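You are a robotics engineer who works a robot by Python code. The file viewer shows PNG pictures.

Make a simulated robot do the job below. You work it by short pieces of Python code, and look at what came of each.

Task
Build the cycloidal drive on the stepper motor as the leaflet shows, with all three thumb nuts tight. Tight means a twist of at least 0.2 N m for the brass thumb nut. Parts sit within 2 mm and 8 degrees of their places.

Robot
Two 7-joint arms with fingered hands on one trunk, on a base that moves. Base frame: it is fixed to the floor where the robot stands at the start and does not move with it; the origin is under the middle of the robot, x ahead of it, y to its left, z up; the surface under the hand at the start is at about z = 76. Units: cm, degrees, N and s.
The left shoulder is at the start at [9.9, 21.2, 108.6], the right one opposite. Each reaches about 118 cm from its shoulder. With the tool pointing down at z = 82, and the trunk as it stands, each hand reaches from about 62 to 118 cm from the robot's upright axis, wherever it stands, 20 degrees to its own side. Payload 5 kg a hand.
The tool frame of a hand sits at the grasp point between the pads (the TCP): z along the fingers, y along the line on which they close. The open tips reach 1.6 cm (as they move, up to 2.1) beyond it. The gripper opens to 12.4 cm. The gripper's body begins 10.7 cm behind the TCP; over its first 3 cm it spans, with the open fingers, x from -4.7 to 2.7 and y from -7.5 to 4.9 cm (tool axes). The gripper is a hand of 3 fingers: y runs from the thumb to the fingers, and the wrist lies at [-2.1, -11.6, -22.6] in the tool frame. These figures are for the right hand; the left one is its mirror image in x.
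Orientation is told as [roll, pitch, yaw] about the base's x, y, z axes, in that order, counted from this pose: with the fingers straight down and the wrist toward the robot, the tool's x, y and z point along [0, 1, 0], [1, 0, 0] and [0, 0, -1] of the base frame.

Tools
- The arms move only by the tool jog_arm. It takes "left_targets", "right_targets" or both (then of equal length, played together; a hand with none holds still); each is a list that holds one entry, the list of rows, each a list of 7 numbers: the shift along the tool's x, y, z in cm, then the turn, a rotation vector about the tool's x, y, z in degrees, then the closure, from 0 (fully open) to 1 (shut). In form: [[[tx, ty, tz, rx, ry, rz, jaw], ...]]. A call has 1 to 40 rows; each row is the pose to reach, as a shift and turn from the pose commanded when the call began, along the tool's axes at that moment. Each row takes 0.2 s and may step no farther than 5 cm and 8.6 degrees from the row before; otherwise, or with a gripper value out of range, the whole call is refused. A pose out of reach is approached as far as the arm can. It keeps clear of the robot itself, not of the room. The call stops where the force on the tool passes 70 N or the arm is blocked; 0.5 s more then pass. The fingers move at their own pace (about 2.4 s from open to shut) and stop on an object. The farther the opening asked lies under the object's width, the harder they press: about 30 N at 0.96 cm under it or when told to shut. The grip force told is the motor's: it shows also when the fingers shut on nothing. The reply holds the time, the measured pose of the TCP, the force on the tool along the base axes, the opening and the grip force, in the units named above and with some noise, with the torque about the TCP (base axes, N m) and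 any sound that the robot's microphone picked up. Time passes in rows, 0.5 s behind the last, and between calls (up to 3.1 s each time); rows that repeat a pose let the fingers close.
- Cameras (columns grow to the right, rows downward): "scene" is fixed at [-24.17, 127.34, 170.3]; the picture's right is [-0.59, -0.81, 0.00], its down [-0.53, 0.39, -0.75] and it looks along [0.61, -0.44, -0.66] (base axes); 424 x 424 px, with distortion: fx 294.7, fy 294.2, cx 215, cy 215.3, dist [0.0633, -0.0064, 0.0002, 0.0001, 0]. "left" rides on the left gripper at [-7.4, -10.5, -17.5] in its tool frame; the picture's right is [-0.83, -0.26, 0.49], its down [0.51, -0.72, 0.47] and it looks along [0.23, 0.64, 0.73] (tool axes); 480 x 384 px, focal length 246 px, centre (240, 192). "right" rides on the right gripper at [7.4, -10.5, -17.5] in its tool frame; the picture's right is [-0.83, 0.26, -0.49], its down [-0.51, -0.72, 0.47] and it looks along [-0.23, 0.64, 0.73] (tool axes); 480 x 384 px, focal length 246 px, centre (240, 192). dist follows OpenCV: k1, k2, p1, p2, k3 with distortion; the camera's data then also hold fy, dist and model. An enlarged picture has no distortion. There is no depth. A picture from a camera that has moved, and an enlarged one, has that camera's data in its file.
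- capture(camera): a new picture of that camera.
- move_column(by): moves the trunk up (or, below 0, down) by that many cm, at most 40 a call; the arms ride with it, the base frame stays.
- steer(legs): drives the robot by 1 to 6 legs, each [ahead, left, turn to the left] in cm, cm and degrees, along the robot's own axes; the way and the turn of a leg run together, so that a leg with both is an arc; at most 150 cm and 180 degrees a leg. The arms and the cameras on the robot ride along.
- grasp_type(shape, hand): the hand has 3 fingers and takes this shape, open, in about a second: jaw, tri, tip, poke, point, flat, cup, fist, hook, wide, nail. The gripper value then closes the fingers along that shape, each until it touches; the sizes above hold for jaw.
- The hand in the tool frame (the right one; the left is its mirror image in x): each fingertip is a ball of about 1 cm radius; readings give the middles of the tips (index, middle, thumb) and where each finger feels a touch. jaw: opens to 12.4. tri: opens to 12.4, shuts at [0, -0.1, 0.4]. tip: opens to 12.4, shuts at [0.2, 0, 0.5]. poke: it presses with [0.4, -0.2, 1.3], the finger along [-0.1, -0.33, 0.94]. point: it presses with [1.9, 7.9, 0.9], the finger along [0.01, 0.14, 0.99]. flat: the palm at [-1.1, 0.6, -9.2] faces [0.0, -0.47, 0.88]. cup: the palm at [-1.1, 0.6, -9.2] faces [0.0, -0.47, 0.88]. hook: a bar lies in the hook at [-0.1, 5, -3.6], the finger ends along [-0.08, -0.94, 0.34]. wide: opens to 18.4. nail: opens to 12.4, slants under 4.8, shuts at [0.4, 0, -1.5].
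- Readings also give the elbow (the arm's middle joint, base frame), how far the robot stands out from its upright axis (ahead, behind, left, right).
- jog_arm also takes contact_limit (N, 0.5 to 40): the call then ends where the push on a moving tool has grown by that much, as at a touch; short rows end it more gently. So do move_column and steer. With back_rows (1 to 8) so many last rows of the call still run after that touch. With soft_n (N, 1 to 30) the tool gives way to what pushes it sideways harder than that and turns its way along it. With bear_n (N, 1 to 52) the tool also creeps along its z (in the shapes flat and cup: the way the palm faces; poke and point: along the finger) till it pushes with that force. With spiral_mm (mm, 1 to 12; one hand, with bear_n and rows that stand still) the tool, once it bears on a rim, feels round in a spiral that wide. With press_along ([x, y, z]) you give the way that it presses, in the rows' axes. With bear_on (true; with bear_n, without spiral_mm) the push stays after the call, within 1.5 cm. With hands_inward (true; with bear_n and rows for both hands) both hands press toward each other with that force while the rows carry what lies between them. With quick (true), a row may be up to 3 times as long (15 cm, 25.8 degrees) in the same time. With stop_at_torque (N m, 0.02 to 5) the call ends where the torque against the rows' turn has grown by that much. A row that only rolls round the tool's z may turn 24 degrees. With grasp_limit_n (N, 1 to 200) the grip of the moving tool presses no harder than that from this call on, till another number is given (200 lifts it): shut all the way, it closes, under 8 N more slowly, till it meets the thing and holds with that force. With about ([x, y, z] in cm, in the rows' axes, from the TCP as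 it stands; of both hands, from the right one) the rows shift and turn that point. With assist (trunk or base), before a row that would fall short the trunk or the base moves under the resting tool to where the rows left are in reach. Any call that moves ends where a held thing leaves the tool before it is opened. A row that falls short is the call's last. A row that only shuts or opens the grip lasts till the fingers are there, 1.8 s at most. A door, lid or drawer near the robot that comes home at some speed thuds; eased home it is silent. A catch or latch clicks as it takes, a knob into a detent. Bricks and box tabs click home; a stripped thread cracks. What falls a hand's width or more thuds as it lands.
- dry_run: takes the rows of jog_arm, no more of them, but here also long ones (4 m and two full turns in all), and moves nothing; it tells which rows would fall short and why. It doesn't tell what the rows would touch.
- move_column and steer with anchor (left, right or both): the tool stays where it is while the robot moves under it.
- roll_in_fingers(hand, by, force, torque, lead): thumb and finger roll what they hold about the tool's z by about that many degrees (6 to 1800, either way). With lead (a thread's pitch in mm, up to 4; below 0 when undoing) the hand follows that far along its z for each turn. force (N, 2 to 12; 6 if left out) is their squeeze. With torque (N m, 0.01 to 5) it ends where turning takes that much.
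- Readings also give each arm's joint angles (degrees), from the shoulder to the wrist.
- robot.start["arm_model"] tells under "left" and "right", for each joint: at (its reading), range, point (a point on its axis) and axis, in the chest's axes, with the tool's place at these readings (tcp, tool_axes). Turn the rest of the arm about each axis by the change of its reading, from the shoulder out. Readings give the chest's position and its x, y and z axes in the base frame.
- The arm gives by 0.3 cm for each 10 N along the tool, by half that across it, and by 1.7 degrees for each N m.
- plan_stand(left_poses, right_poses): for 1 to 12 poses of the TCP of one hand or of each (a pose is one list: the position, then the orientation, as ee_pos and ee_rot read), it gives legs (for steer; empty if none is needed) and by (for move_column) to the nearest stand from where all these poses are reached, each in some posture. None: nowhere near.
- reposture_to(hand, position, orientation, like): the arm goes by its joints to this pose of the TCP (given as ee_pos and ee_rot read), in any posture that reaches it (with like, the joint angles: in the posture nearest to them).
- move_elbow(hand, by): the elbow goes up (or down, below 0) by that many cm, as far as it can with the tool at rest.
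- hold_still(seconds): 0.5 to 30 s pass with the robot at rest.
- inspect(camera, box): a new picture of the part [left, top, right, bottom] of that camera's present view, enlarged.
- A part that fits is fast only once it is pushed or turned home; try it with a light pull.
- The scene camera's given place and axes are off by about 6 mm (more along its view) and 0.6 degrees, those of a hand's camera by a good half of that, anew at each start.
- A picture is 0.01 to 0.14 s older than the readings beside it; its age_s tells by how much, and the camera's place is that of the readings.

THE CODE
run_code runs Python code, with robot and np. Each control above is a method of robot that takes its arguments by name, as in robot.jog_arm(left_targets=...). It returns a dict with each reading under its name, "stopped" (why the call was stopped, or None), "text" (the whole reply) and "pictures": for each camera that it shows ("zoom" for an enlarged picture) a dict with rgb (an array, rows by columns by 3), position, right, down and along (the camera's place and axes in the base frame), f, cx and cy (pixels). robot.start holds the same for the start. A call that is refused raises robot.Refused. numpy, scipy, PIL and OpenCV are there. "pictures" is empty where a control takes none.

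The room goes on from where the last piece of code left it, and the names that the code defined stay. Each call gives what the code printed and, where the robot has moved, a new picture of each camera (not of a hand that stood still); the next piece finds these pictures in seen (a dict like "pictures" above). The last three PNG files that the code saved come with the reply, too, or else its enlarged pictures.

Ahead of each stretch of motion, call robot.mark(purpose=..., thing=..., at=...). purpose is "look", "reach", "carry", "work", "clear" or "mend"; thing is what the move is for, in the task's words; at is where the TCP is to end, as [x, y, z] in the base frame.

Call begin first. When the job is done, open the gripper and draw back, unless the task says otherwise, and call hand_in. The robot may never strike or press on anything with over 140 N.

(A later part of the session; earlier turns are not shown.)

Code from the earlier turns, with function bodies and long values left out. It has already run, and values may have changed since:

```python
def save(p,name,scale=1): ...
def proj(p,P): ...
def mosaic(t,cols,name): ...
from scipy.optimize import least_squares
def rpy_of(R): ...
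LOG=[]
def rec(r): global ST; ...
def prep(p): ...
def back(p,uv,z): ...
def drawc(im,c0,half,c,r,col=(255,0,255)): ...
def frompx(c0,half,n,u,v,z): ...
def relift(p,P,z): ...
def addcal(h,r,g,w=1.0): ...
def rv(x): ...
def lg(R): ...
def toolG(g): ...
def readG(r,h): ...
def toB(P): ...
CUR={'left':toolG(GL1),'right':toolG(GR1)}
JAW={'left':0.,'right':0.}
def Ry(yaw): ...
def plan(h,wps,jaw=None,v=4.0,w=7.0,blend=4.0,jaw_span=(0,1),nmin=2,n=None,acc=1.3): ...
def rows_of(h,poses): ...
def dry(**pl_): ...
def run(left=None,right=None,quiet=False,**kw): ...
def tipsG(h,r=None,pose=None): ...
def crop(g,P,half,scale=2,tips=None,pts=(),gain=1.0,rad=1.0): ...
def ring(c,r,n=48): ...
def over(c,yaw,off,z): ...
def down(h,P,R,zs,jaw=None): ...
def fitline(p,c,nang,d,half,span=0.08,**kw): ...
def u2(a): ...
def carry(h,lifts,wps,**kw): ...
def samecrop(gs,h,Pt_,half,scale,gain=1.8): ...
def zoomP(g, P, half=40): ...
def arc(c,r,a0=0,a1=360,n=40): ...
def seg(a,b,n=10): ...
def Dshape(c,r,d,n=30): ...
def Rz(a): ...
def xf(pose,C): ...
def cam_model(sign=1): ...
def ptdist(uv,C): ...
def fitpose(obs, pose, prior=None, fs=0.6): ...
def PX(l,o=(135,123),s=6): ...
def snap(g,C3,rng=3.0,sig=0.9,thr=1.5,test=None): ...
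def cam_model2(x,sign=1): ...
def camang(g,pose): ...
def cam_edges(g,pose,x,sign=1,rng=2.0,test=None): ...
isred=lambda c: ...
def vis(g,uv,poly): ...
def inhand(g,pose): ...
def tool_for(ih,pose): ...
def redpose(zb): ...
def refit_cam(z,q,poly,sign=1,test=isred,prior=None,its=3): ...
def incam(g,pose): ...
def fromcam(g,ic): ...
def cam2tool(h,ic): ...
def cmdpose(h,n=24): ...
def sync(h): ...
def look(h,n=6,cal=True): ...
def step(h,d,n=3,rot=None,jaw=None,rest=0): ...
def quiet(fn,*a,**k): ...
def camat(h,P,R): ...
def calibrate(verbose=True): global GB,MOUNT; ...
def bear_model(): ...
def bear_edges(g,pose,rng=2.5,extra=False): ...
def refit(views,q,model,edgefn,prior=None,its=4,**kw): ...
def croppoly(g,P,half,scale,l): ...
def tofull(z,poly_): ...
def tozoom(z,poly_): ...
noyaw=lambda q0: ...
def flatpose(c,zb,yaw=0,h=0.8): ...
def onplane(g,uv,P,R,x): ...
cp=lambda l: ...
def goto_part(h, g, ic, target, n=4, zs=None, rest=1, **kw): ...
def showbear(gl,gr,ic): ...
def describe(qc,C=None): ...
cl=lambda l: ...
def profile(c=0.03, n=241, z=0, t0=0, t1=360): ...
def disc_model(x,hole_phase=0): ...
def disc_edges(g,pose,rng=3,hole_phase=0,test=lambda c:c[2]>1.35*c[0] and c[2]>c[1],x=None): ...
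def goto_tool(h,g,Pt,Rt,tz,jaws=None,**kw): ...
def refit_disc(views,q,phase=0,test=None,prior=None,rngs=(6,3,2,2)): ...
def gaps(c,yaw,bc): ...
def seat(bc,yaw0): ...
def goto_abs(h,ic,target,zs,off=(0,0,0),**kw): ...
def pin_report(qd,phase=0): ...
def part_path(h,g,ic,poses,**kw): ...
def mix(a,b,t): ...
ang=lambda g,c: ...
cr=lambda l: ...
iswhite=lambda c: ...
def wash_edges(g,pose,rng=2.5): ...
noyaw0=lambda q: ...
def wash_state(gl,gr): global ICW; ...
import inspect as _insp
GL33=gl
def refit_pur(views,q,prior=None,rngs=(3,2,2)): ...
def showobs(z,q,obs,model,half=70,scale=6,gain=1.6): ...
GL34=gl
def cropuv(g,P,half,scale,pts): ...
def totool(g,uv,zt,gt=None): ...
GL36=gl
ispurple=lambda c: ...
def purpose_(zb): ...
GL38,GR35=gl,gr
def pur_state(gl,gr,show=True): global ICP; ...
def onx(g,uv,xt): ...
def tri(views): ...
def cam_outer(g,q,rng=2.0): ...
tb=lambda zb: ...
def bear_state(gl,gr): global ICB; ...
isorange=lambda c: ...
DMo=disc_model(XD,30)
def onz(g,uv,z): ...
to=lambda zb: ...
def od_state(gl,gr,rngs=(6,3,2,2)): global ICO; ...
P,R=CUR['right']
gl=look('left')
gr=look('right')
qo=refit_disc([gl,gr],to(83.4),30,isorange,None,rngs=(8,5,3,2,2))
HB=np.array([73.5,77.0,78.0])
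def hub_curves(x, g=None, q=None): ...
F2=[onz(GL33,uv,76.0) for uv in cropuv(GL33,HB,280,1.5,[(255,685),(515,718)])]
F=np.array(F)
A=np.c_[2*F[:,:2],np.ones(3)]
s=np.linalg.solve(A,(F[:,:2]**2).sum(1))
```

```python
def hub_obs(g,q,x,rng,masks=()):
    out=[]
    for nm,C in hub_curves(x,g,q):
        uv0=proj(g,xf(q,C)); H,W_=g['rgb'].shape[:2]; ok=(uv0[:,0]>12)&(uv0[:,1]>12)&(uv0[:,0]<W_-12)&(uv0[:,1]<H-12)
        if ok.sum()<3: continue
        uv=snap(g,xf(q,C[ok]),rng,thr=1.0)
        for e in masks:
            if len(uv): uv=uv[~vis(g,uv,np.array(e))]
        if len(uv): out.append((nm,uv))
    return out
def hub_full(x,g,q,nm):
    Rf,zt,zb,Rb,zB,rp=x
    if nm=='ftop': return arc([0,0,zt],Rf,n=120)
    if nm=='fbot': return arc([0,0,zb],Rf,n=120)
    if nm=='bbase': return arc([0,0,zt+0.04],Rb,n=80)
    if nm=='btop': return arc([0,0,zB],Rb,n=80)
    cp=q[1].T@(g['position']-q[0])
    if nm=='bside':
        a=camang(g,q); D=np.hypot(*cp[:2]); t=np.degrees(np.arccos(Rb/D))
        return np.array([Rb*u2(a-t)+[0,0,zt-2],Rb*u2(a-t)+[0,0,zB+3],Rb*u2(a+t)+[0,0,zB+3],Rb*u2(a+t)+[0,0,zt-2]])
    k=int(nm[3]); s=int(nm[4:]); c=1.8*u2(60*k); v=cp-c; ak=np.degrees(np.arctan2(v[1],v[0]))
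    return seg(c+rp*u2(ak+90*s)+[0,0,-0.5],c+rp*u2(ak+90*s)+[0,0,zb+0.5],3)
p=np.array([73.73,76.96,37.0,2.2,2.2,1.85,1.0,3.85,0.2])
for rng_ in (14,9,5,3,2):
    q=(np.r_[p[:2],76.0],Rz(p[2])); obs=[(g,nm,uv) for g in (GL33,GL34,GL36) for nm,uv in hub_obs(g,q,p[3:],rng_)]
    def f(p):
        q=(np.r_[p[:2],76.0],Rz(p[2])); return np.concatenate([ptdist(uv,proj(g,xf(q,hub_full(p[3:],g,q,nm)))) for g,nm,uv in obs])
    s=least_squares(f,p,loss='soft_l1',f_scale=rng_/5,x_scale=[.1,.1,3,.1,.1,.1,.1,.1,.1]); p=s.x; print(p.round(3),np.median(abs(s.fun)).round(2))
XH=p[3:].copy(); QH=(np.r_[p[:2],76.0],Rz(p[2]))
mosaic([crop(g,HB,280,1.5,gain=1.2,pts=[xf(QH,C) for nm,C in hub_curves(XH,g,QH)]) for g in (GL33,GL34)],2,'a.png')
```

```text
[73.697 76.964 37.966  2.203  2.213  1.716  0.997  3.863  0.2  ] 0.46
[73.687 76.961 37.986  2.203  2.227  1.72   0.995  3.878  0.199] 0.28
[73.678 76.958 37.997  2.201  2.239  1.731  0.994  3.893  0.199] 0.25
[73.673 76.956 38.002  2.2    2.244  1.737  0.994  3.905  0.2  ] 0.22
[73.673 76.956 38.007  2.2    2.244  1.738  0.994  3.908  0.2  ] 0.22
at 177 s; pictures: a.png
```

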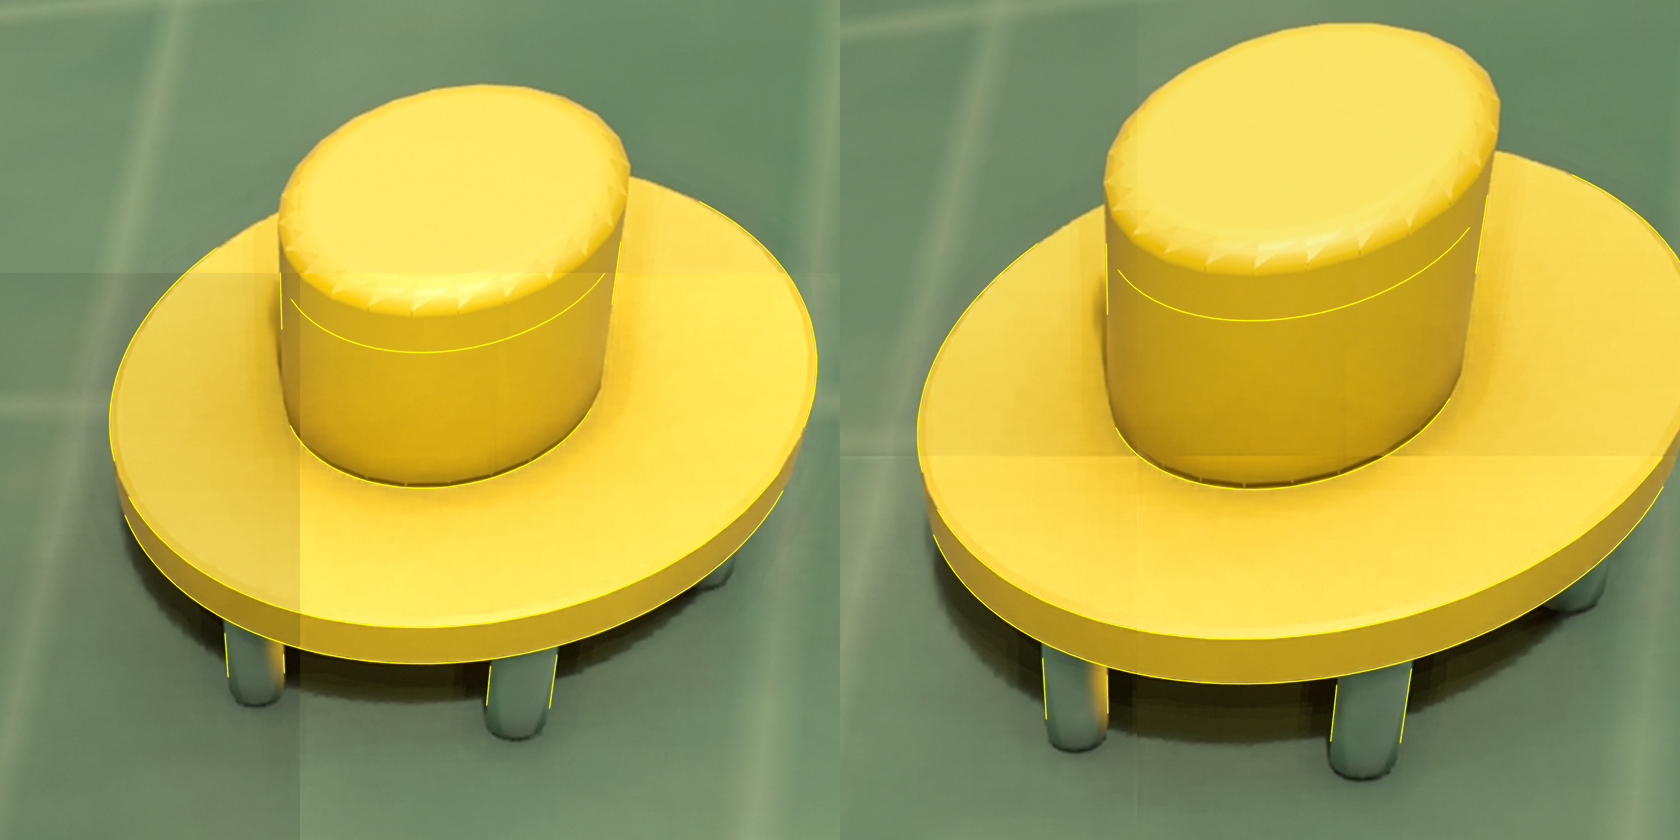

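```python
p[7]=4.25
for rng_ in (9,5,3,2):
    q=(np.r_[p[:2],76.0],Rz(p[2])); obs=[(g,nm,uv) for g in (GL33,GL34,GL36) for nm,uv in hub_obs(g,q,p[3:],rng_)]
    s=least_squares(f,p,loss='soft_l1',f_scale=rng_/5,x_scale=[.1,.1,3,.1,.1,.1,.1,.1,.1]); p=s.x
print(p.round(3),np.median(abs(s.fun)).round(2))
XH=p[3:].copy(); QH=(np.r_[p[:2],76.0],Rz(p[2]))
for r_ in LOG:
    for h in ('left','right'):
        if r_.get(h+'_shape')=='tip': print(h,r_['time'],r_[h+'_width'],r_[h+'_gripper_force'],r_[h+'_fingertips'],r_.get(h+'_touch'))
save(crop(GL33,HB,280,1.5,gain=1.0,pts=[xf(QH,C) for nm,C in hub_curves(XH,GL33,QH)]),'a.png')
```

```text
[73.672 76.956 37.999  2.199  2.246  1.739  0.994  4.306  0.2  ] 0.21
left 31.1 11.66 0.1 [[0.01, 7.14, 0.31], [1.34, -0.28, -5.04], [-0.04, -7.18, 0.19]] None
left 37.2 3.22 0.1 [[-0.04, 2.64, 0.45], [1.2, -0.33, -5.73], [0.02, -2.72, 0.32]] None
left 40.2 3.42 0.1 [[-0.08, 2.71, 0.52], [1.2, -0.33, -5.73], [0.02, -2.81, 0.41]] [[-0.52, 2.94, 1.75], None, None]
left 41.7 1.58 3.5 [[-0.32, 1.59, 0.5], [1.33, -0.55, -6.11], [0.02, -1.72, 0.32]] [[-0.03, 0.99, 1.0], None, [0.17, -1.02, 1.0]]
left 42.9 0.0 1.6 [[-0.3, 0.97, 0.64], [1.26, -0.36, -5.7], [-0.03, -1.1, 0.39]] None
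left 44.0 2.04 0.1 [[-0.24, 2.07, 0.46], [1.26, -0.36, -5.7], [0.02, -2.15, 0.29]] None
left 93.5 12.18 0.1 [[-0.04, 7.0, 0.48], [1.36, -0.47, -5.72], [0.05, -7.22, 0.2]] None
left 96.4 1.12 0.2 [[-0.18, 1.52, 0.53], [1.36, -0.47, -5.72], [0.02, -1.74, 0.41]] None
left 98.2 1.06 0.1 [[-0.18, 1.52, 0.53], [1.36, -0.47, -5.72], [-0.03, -1.68, 0.42]] [None, None, [0.03, -1.63, 1.42]]
left 99.1 0.44 3.7 [[-0.29, 1.15, 0.47], [1.3, -0.42, -5.96], [0.06, -1.39, 0.37]] [[-0.08, 1.32, 1.52], None, [0.07, -1.71, 1.64]]
left 100.3 0.33 4.2 [[-0.3, 1.17, 0.57], [1.35, -0.4, -6.71], [0.03, -1.34, 0.51]] [[-0.09, 1.34, 1.56], None, [0.01, -1.73, 1.61]]
left 103.2 0.33 4.0 [[-0.3, 1.17, 0.57], [1.35, -0.4, -6.71], [-0.02, -1.27, 0.26]] [[-0.09, 1.38, 1.61], None, [0.0, -1.7, 1.58]]
left 104.6 0.33 3.6 [[-0.3, 1.17, 0.57], [1.35, -0.4, -6.71], [-0.02, -1.27, 0.26]] [[-0.14, 1.42, 1.63], None, [0.01, -1.68, 1.54]]
left 106.2 0.3 4.6 [[-0.3, 1.17, 0.57], [1.35, -0.4, -6.71], [0.15, -1.31, 0.28]] [[-0.11, 1.42, 1.63], None, [0.12, -1.49, 1.46]]
left 108.6 0.79 0.0 [[-0.37, 1.44, 0.59], [1.27, -0.43, -5.6], [0.0, -1.51, 0.26]] None
at 177 s; pictures: a.png
```

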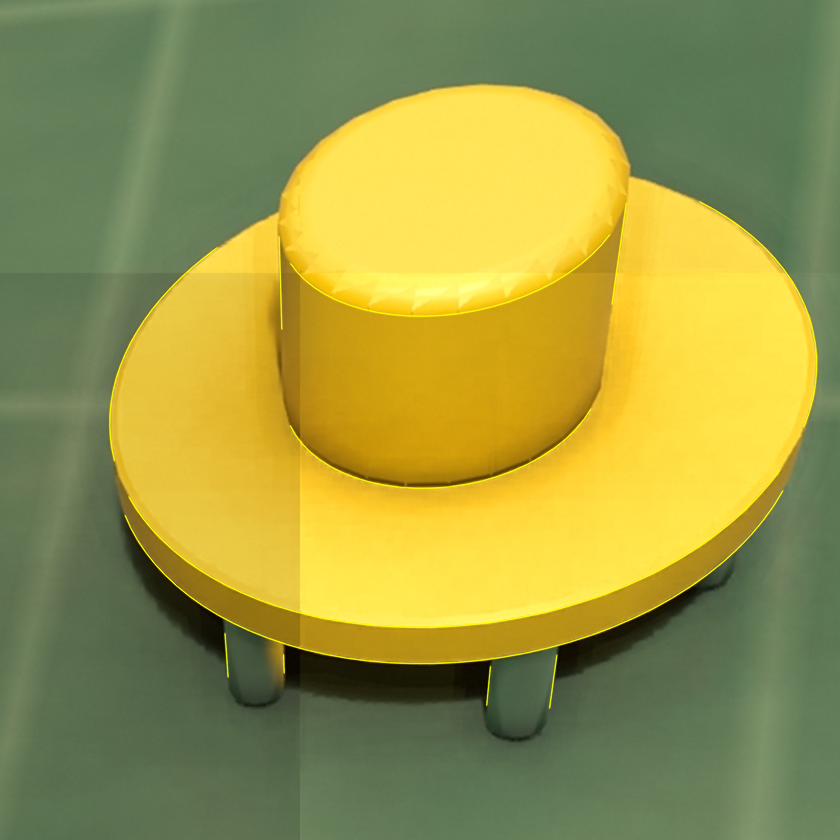

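```python
YH=-10; Ph=over(QH[0],YH,(-0.11,0.0),80.15)
robot.mark(purpose='reach',thing='yellow hub',at=list(toB(Ph)))
rec(robot.grasp_type(shape='tip',hand='left')); JAW['left']=0; sync('left'); sync('right')
pl=plan('left',[(Ph+[0,0,5.0],YH),(Ph+[0,0,0.9],YH)],jaw=0.735,v=2.6,blend=3,jaw_span=(0,0.8))
pl+=down('left',Ph,Ry(YH),Ph[2]+np.array([0.35,0.08,0]),jaw=0.735)
RW=np.array([58.85,29.87,88.75])
pr=plan('right',[(RW,45)],v=2.8)
n=max(len(pl),len(pr)); pl+= [pl[-1]]*(n-len(pl)); pr+=[pr[-1]]*(n-len(pr))
for a,b in zip(pl,pr): print(a[0].round(1),round(a[2],2),b[0].round(1))
d=dry(left=pl,right=pr); assert 'every row' in d['text']
r=run(left=pl,right=pr)
gl=look('left'); gr=look('right'); GL44,GR47=gl,gr
Pn,Rn=toolG(gl); print('hub in tool',Rn.T@(QH[0]+[0,0,3.75]-Pn))
save(crop(gl,QH[0]+[0,0,2.5],330,1.3,gain=1.3,pts=[xf(QH,C) for nm,C in hub_curves(XH,gl,QH)]),'a.png')
```

```text
[62.3 69.2 87.5] 0.1 [55.5 51.1 88.3]
[64.1 70.4 87.2] 0.2 [55.8 49.  88.3]
[66.1 71.8 86.7] 0.31 [56.3 46.2 88.4]
[68.2 73.3 86.3] 0.41 [56.7 43.5 88.5]
[70.3 74.7 85.9] 0.51 [57.1 40.7 88.5]
[72.3 76.1 85.4] 0.61 [57.6 37.9 88.6]
[73.7 77.  83.6] 0.71 [58.  35.2 88.6]
[73.7 77.1 81.7] 0.74 [58.4 32.4 88.7]
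[73.7 77.1 81.1] 0.74 [58.7 30.5 88.7]
[73.7 77.1 80.5] 0.73 [58.8 29.9 88.8]
[73.7 77.1 80.2] 0.73 [58.8 29.9 88.8]
[73.7 77.1 80.2] 0.73 [58.8 29.9 88.8]
dry {'left': 12, 'right': 12} ['every row is in reach', 'left fingertips at the last pose, as now bent (base frame): [[80.4, 76.2, 79.7], [73.3, 78.8, 85.8], [66.6, 78.5, 79.8]]', 'right fingertips at the last pose, as now bent (base frame): [[61.3, 32.9, 89.7], [59.5, 29.0, 94.4], [56.0, 27.6, 89.8]]']
t 180.4 stopped: None
left [73.48, 77.34, 80.09] [0.3, 0.1, -10.0] F [0.3, 0.4, -0.1] T [-0.01, 0.01, -0.01] w 3.32 g 0.0 [[-0.07, 2.6, 0.53], [1.33, -0.49, -5.74], [0.03, -2.81, 0.4]]
right [58.81, 30.33, 88.68] [0.2, -0.2, 45.0] F [-0.6, -0.4, 1.1] T [0.0, 0.05, -0.01] w 5.35 g 0.0 [[0.2, 3.69, -0.93], [-1.3, -0.45, -5.69], [0.24, -3.74, -1.03]]
{"left joints allow a turn about the tool's z of": [40.0, -120.0], "right joints allow a turn about the tool's z of": [140.0, -190.0]}
grid n 245 sd [0.001 0.001 0.001]
left tool in G [73.642 76.992 80.077] [  0.214   0.095 -10.201] | real-commanded [-0.026 -0.047 -0.035] [ 0.234 -0.097 -0.174]
grid n 523 sd [0.001 0.    0.   ]
right tool in G [58.86  29.946 88.655] [ 0.188 -0.129 44.998] | real-commanded [ 0.008  0.084 -0.092] [0.227 0.061 0.006]
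hub in tool [-0.032  0.036  0.327]
at 180 s; pictures: scene, right, left, a.png
```

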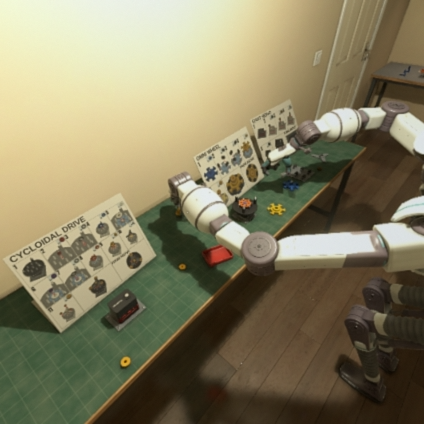

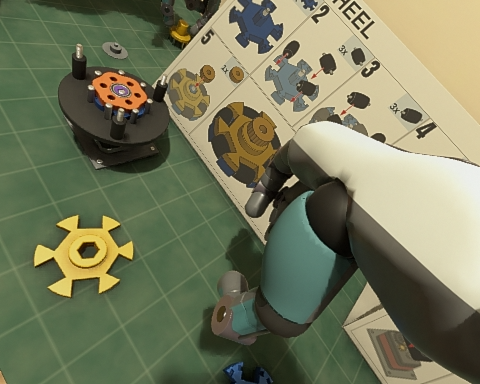

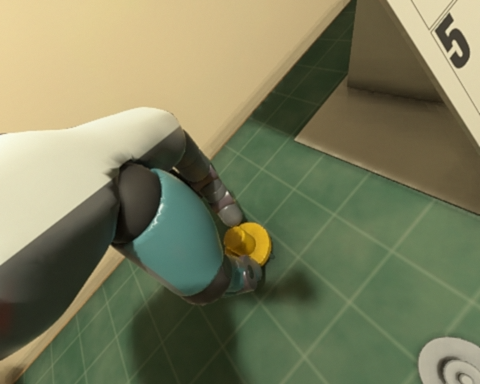

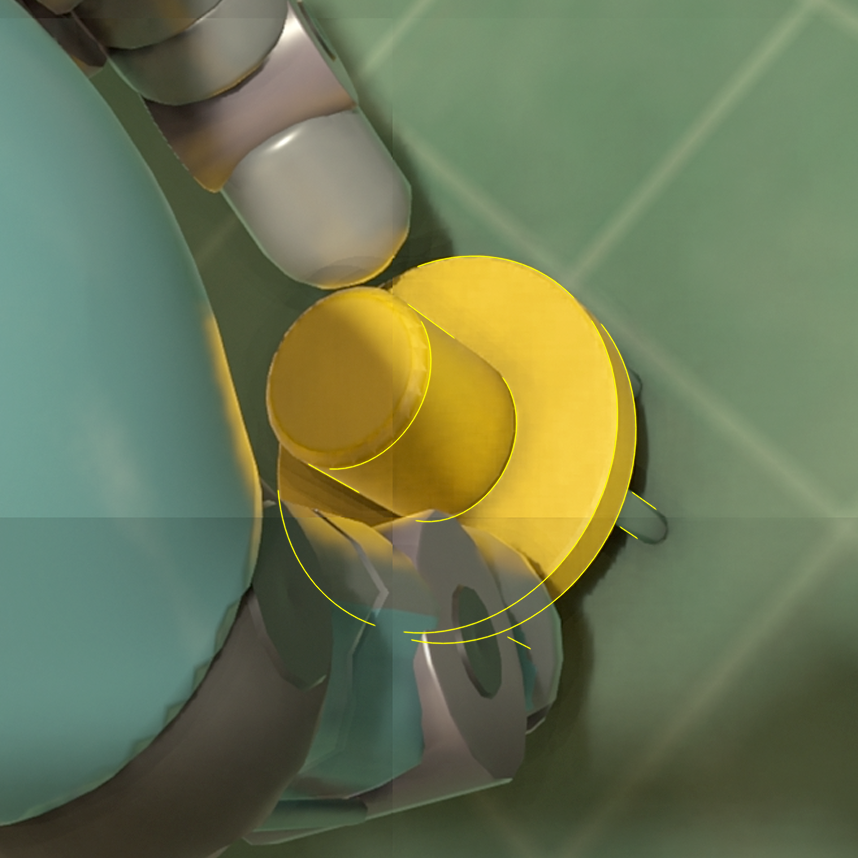

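```python
P,R=CUR['left']; P2=P+R[:,0]*0.04
r=run(left=[(P2,R,c) for c in (0.775,0.81,0.845,0.89,0.89)],grasp_limit_n=7)
gl=look('left'); GL45=gl
def refit_hub(views,q,prior=None,rngs=(8,5,3,2)):
    import io,contextlib
    for rng_ in rngs:
        obs=[(g,hub_full(XH,g,q,nm),uv) for g,ms in views for nm,uv in hub_obs(g,q,XH,rng_,ms)]
        with contextlib.redirect_stdout(io.StringIO()) as b: q=fitpose(obs,q,prior,fs=rng_/6)
    print(sum(len(o[2]) for o in obs),b.getvalue().strip()); return q,obs
save(crop(gl,QH[0]+[0,0,2.5],330,1.3,gain=1.3,pts=[xf(QH,C) for nm,C in hub_curves(XH,gl,QH)]),'a.png')
```

```text
t 182.9 stopped: None
left [73.57, 77.42, 80.05] [0.3, 0.1, -10.0] F [0.8, -0.3, -0.1] T [-0.02, -0.03, -0.01] w 1.93 g 6.9 [[-0.28, 1.88, 0.53], [1.26, -0.37, -6.82], [-0.06, -1.88, 0.31]]
{'left_mean force': [-0.16, 0.0, 0.2], 'left_touch': [[-0.14, 1.0, 0.49], None, [-0.15, -0.89, 0.24]], 'right_mean force': [0.07, 0.12, 0.03], "left joints allow a turn about the tool's z of": [40.0, -120.0]}
grid n 250 sd [0.001 0.001 0.001]
left tool in G [73.699 77.087 80.056] [  0.211   0.069 -10.192] | real-commanded [ 0.05  -0.017 -0.109] [ 0.143  0.031 -0.153]
at 183 s; pictures: scene, left, a.png
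```

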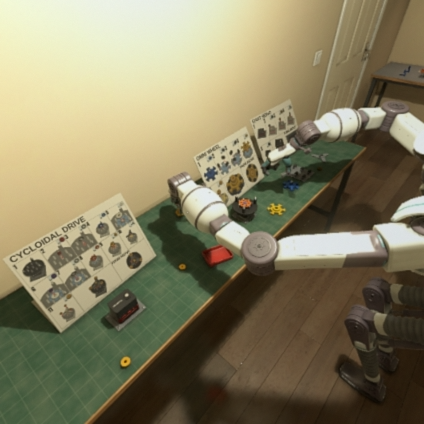

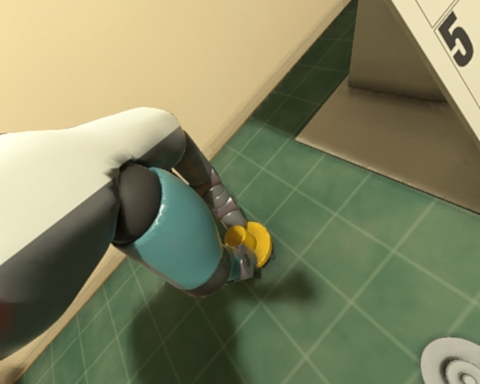

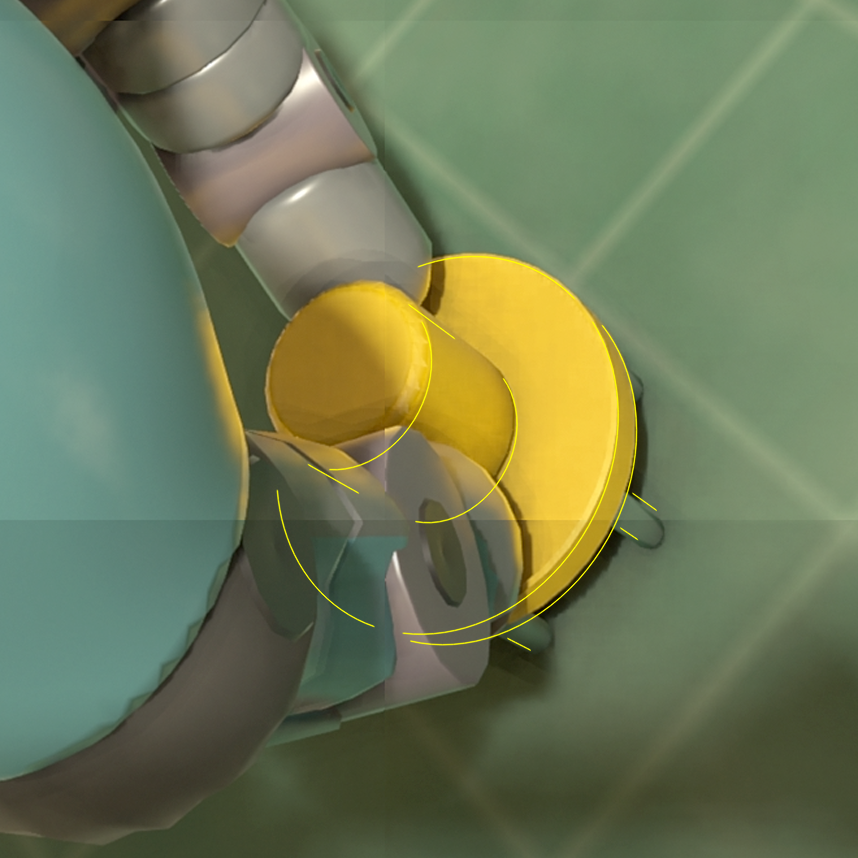

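```python
HC=QH[0]+[0,0,2.5]
MH=[cropuv(gl,HC,330,1.3,[(0,0),(200,0),(255,420),(330,435),(405,418),(470,445),(530,520),(532,600),(495,690),(250,858),(0,858)]),cropuv(gl,HC,330,1.3,[(100,0),(300,0),(440,250),(436,300),(420,308),(380,276),(330,284),(290,325),(200,250)])]
qh,obs=refit_hub([(gl,MH)],QH,lambda q:np.r_[(q[0][2]-76.02)*20])
ICH=incam(gl,qh); print(cam2tool('left',ICH)[0])
save(crop(gl,HC,330,1.3,gain=1.3,pts=[xf(qh,C) for nm,C in hub_curves(XH,gl,qh)]),'a.png')
HT=np.array([55.325,52.015]); th=lambda z:(np.r_[HT,z],Rz(42.75))
Pt,Rt=tool_for(cam2tool('left',ICH),th(84.8)); print(Pt,rpy_of(Rt))
assert abs(rpy_of(Rt)[0])<5 and abs(rpy_of(Rt)[1])<5
robot.mark(purpose='carry',thing='yellow hub',at=list(toB(Pt-[0,0,2.3])))
P,R=CUR['left']
ps=carry('left',[0.4,1.2],[(np.r_[P[:2]+[-2.5,-1.5],89.0],-9),([61,61,92.3],Rt),(np.r_[Pt[:2],92.3],Rt),(Pt+[0,0,1.0],Rt)],v=3.5,blend=[4,4,1.5],acc=1.0)
ps+=down('left',Pt,Rt,Pt[2]+np.array([0.5,0.15,0,0]))
for p_ in ps: print(p_[0].round(1),end=' ')
d=dry(left=ps); assert 'every row' in d['text']
r=run(left=ps)
gl=look('left'); gr=look('right'); GL46,GR48=gl,gr
qh=fromcam(gl,ICH); HC2=xf(qh,np.array([0,0,2.0]))
mosaic([crop(g,HC2,h_,s_,gain=1.3,pts=[xf(qh,C) for nm,C in hub_curves(XH,g,qh)]) for g,h_,s_ in ((gl,280,1.5),(gr,280,1.5))],2,'b.png')
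```

```text
121 pose [73.672 76.962 76.055] rpy [ 1.   0.  36.3] axis [ 0.011 -0.014  1.   ] sd px 0.21 +- [0.006 0.002 0.01 ] [0.1 0.  0.1]
[-0.142  0.001  4.001]
[55.288 52.192 88.8  ] [-0.453 -0.684 -3.702]
[73.6 77.1 80.6] [73.6 77.1 81.4] [73.5 77.  82. ] [73.  76.7 83.4] [72.2 76.2 85.8] [70.8 74.9 88.3] [69.1 72.6 89.7] [67.2 70.  90.3] [65.4 67.4 90.9] [63.6 64.8 91.5] [61.8 62.1 92. ] [60.  59.4 92.2] [58.2 56.7 92.3] [56.5 54.  92.3] [55.3 52.3 91.6] [55.3 52.2 90.3] [55.3 52.2 89.8] [55.3 52.2 89.3] [55.3 52.2 88.9] [55.3 52.2 88.8] [55.3 52.2 88.8] dry {'left': 21} ['every row is in reach', 'left fingertips at the last pose, as now bent (base frame): [[57.0, 52.1, 88.3], [54.9, 53.8, 95.7], [53.5, 52.6, 88.5]]']
t 187.3 stopped: None
left [55.2, 52.35, 88.81] [-0.4, -0.8, -3.8] F [-0.2, -1.0, 0.4] T [0.0, -0.03, 0.01] w 1.77 g 6.9 [[-0.28, 1.88, 0.53], [1.24, -0.37, -7.13], [-0.06, -1.81, 0.23]]
{'left_touch': [[-0.19, 1.02, 0.55], None, [-0.06, -0.88, 0.31]], "left joints allow a turn about the tool's z of": [200.0, -130.0]}
grid n 504 sd [0.001 0.    0.001]
left tool in G [55.303 52.103 88.832] [-0.427 -0.751 -3.887] | real-commanded [-0.003 -0.062  0.058] [ 0.066 -0.157 -0.183]
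grid n 424 sd [0.001 0.    0.001]
right tool in G [58.861 29.961 88.654] [ 0.184 -0.119 44.991] | real-commanded [ 0.008  0.096 -0.093] [ 0.183  0.071 -0.014]
at 187 s; pictures: scene, left, a.png, b.png
```

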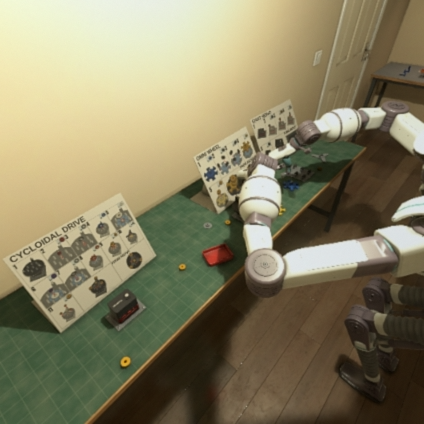

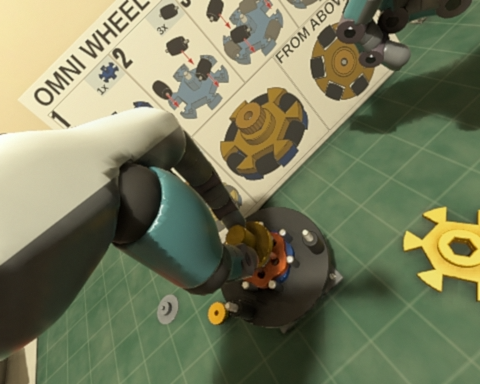

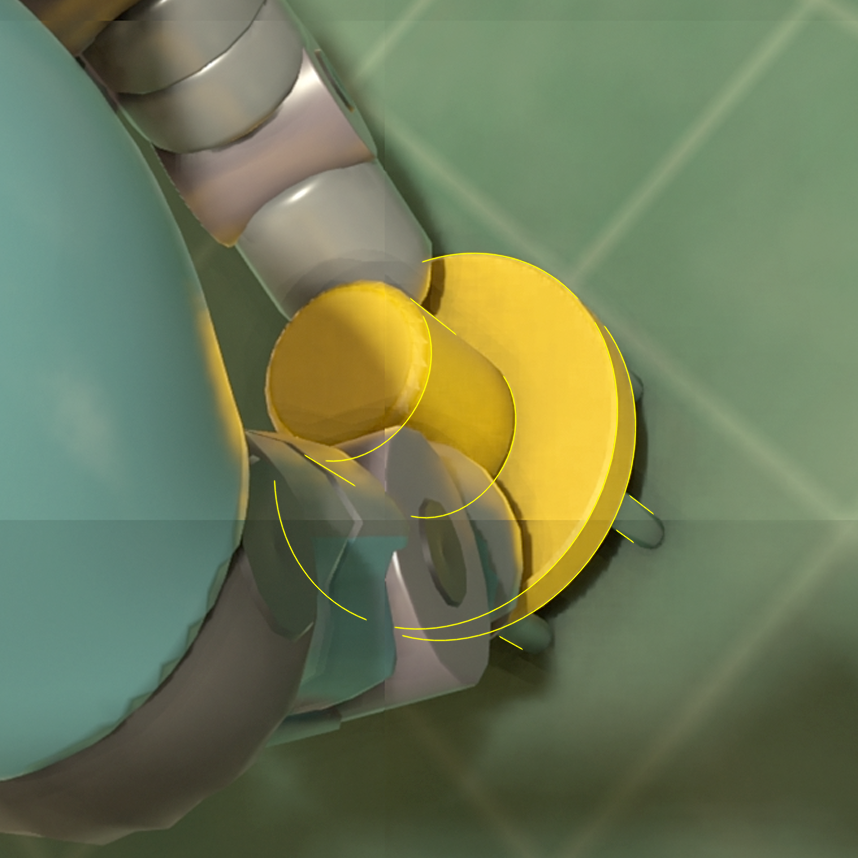

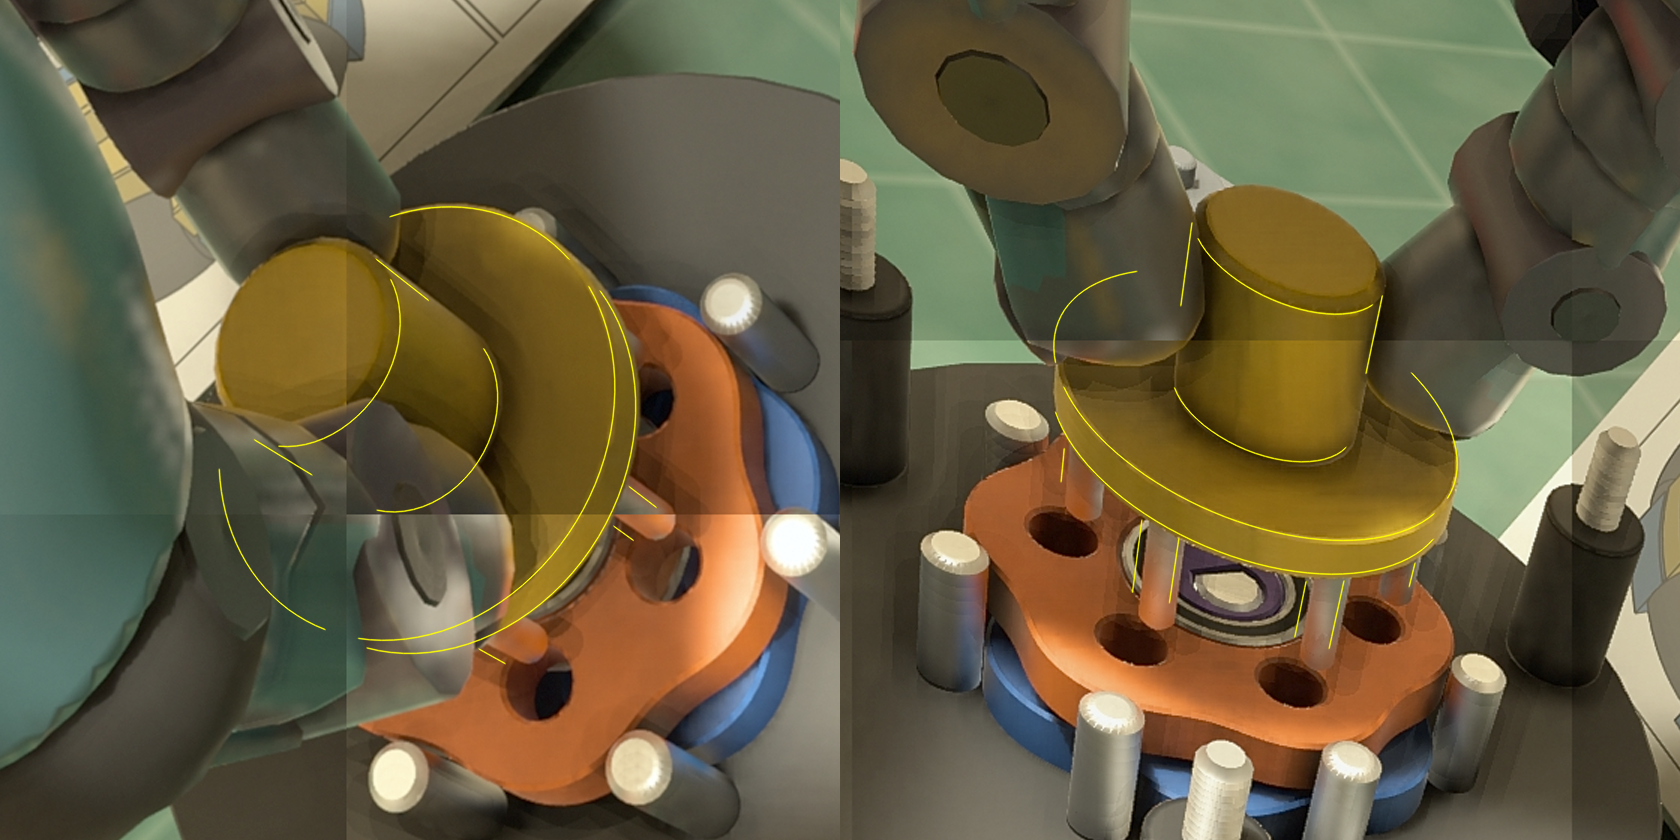

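```python
MR0=[cropuv(gr,HC2,280,1.5,[(0,0),(330,0),(368,220),(368,330),(325,372),(215,372),(100,200)]),cropuv(gr,HC2,280,1.5,[(530,270),(520,385),(580,432),(630,450),(840,400),(840,0),(600,0)])]; REFH=proj(gr,HC2)[0]
def hub_state(gl,gr,dyaw=0,rngs=(5,3,2)):
    global ICH
    q=fromcam(gl,ICH); q=(q[0],q[1]@Rz(dyaw)); c=xf(q,np.array([0,0,2.0])); o=proj(gr,c)[0]-REFH
    q,obs=refit_hub([(gl,MH),(gr,[m+o for m in MR0])],q,None,rngs); ICH=incam(gl,q)
    print('tips err',q[0][:2]-HT,'z',q[0][2],'in tool',cam2tool('left',ICH)[0])
    mosaic([crop(g,c,280,1.5,gain=1.3,pts=[xf(q,C) for nm,C in hub_curves(XH,g,q)]) for g in (gl,gr)],2,'a.png'); return q
qh=hub_state(gl,gr,2.5)
```

```text
314 pose [55.386 51.856 84.782] rpy [-1.   0.2 43.3] axis [-0.009  0.015  1.   ] sd px 0.39 +- [0.002 0.003 0.003] [0.1 0.  0.1]
tips err [ 0.061 -0.159] z 84.78168141806927 in tool [-0.211  0.046  4.053]
at 187 s; pictures: a.png
```

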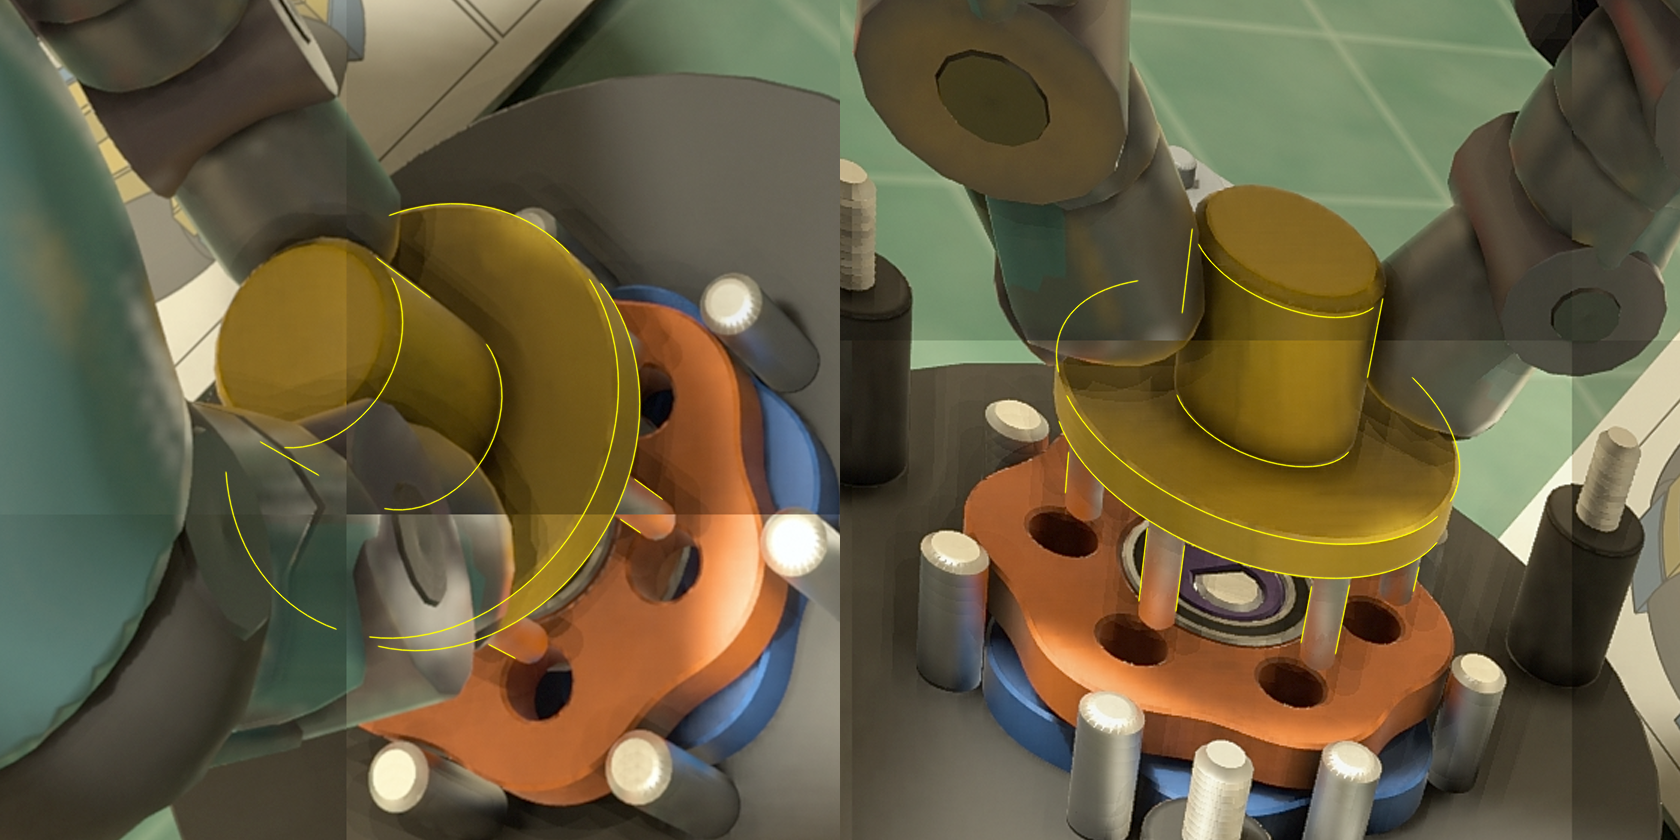

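```python
Rh=Rz(42.75)
poses=[(np.r_[HT+[-0.015*a,0.04*a],z_],Rh) for a,z_ in ((1,84.65),(1,84.45),(1,84.27),(1,84.05),(0.8,83.8),(0.4,83.55),(0,83.38),(0,83.36))]
r=part_path('left',gl,ICH,poses,contact_limit=3)
gl=look('left'); gr=look('right'); qh=hub_state(gl,gr)
```

```text
t 189.2 stopped: None
left [55.2, 52.54, 87.35] [0.2, 0.0, -4.3] F [0.1, -0.5, 0.3] T [0.0, -0.02, 0.01] w 1.76 g 6.8 [[-0.28, 1.88, 0.53], [1.24, -0.37, -7.13], [-0.06, -1.81, 0.23]]
{'left_touch': [[-0.15, 1.05, 0.48], None, [-0.08, -0.91, 0.37]], "left joints allow a turn about the tool's z of": [200.0, -130.0]}
grid n 482 sd [0.001 0.    0.001]
left tool in G [55.317 52.227 87.319] [ 0.111  0.119 -4.382] | real-commanded [ 0.035 -0.037 -0.032] [-0.205  0.139 -0.102]
grid n 404 sd [0.001 0.    0.001]
right tool in G [58.853 29.965 88.656] [ 0.177 -0.118 44.99 ] | real-commanded [-0.002  0.1   -0.09 ] [ 0.174  0.031 -0.023]
300 pose [55.37  52.013 83.253] rpy [-0.3  0.  43.4] axis [-0.003  0.003  1.   ] sd px 0.34 +- [0.003 0.003 0.003] [0.1 0.1 0.1]
tips err [ 0.045 -0.002] z 83.25318234671941 in tool [-0.217  0.078  4.065]
at 189 s; pictures: scene, left, a.png
```

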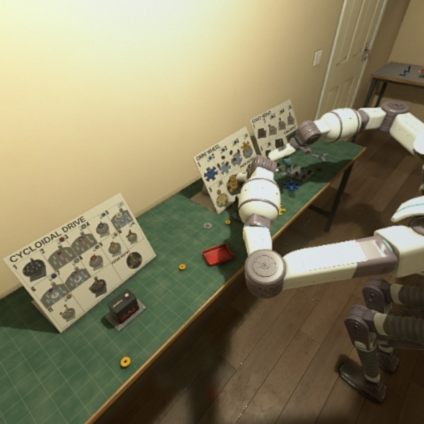

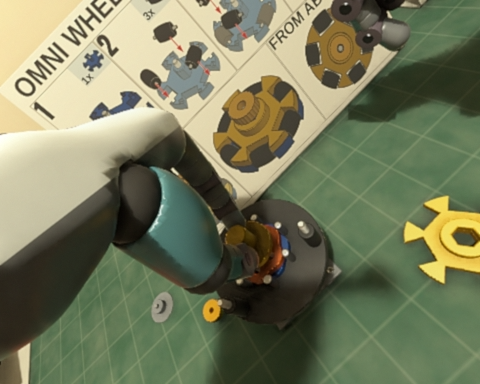

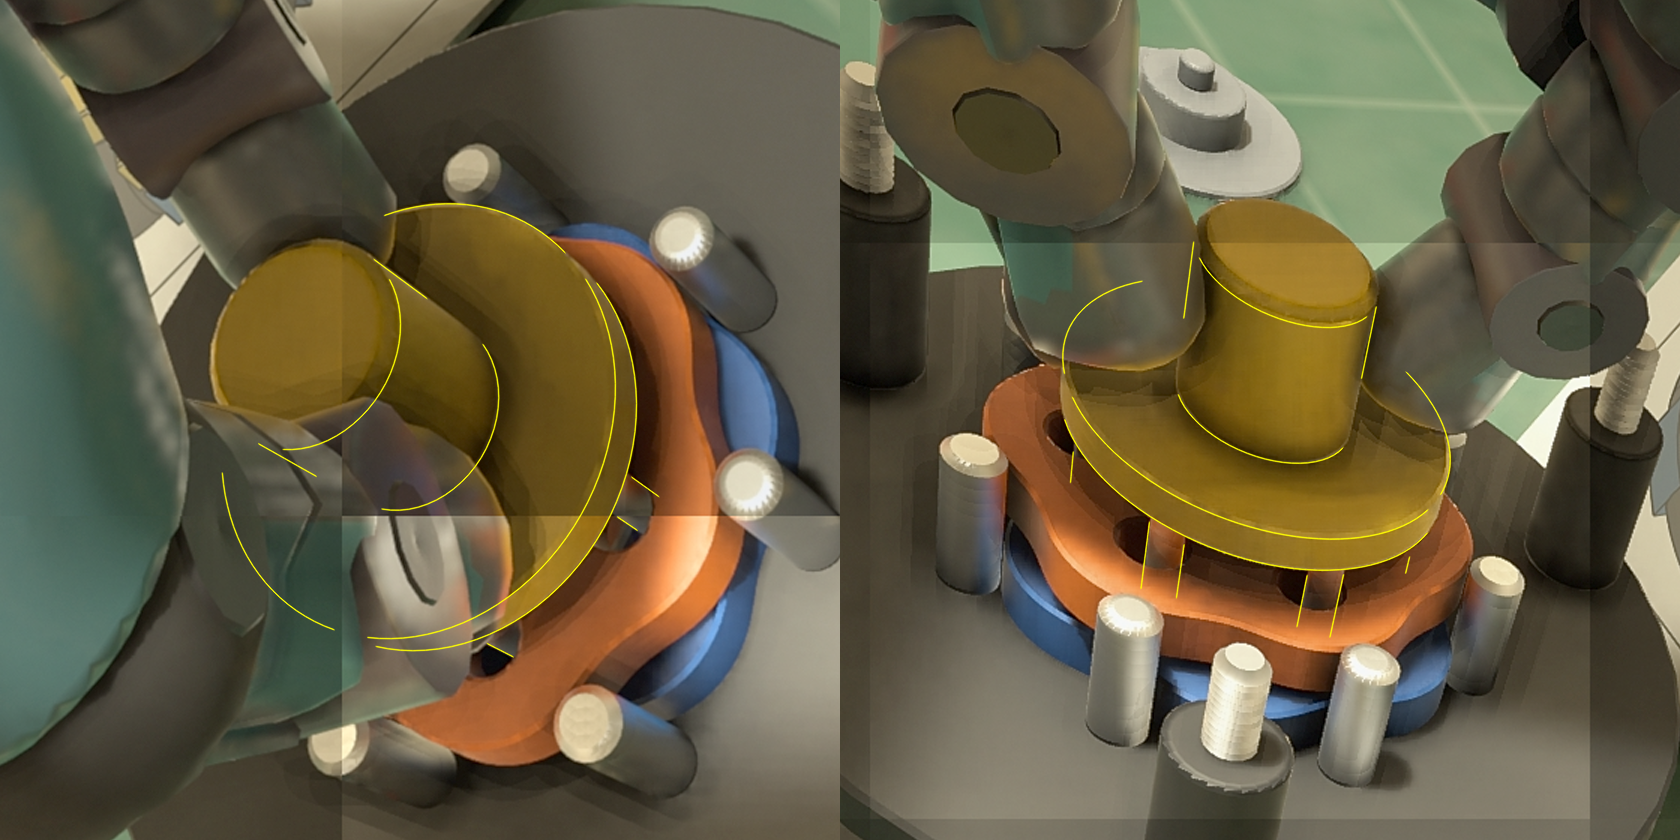

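```python
P,R=CUR['left']
ps=[(P+[-0.02,0,dz],R,JAW['left']) for dz in (-0.1,-0.25,-0.42,-0.58,-0.7,-0.78,-0.82,-0.82)]
r=run(left=ps,contact_limit=3)
gl=look('left'); gr=look('right'); qh=hub_state(gl,gr)
```

```text
t 191.1 stopped: stopped in row 7 (left hand): the force on the tool changed by as much as was asked; the commanded pose now lies on the row's line, as far along as the tool got
left [55.35, 52.67, 86.96] [0.2, -0.1, -4.2] F [-0.5, 0.4, 3.1] T [0.04, -0.01, -0.03] w 1.67 g 7.2 [[-0.3, 1.5, 0.41], [1.24, -0.37, -7.13], [0.03, -1.5, 0.29]]
{'left_touch': [[-0.33, 1.04, 0.41], None, [-0.15, -0.93, 0.25]], "left joints allow a turn about the tool's z of": [200.0, -130.0], 'stopped in row 7 (left hand)': "the force on the tool changed by as much as was asked; the commanded pose now lies on the row's line, as far along as the tool got"}
grid n 476 sd [0.001 0.    0.001]
left tool in G [55.367 52.314 86.794] [ 0.101 -0.006 -4.364] | real-commanded [0.084 0.043 0.059] [-0.268 -0.014 -0.089]
grid n 399 sd [0.001 0.    0.001]
right tool in G [58.826 29.961 88.665] [ 0.18  -0.132 44.994] | real-commanded [-0.049 -0.006 -0.043] [-0.007  0.016 -0.017]
281 pose [55.414 52.053 82.792] rpy [-0.6 -1.  44. ] axis [-0.02  -0.005  1.   ] sd px 1.08 +- [0.012 0.013 0.011] [0.2 0.2 0.4]
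tips err [0.089 0.038] z 82.7919416357584 in tool [-0.264  0.066  4.002]
at 191 s; pictures: scene, left, a.png
```

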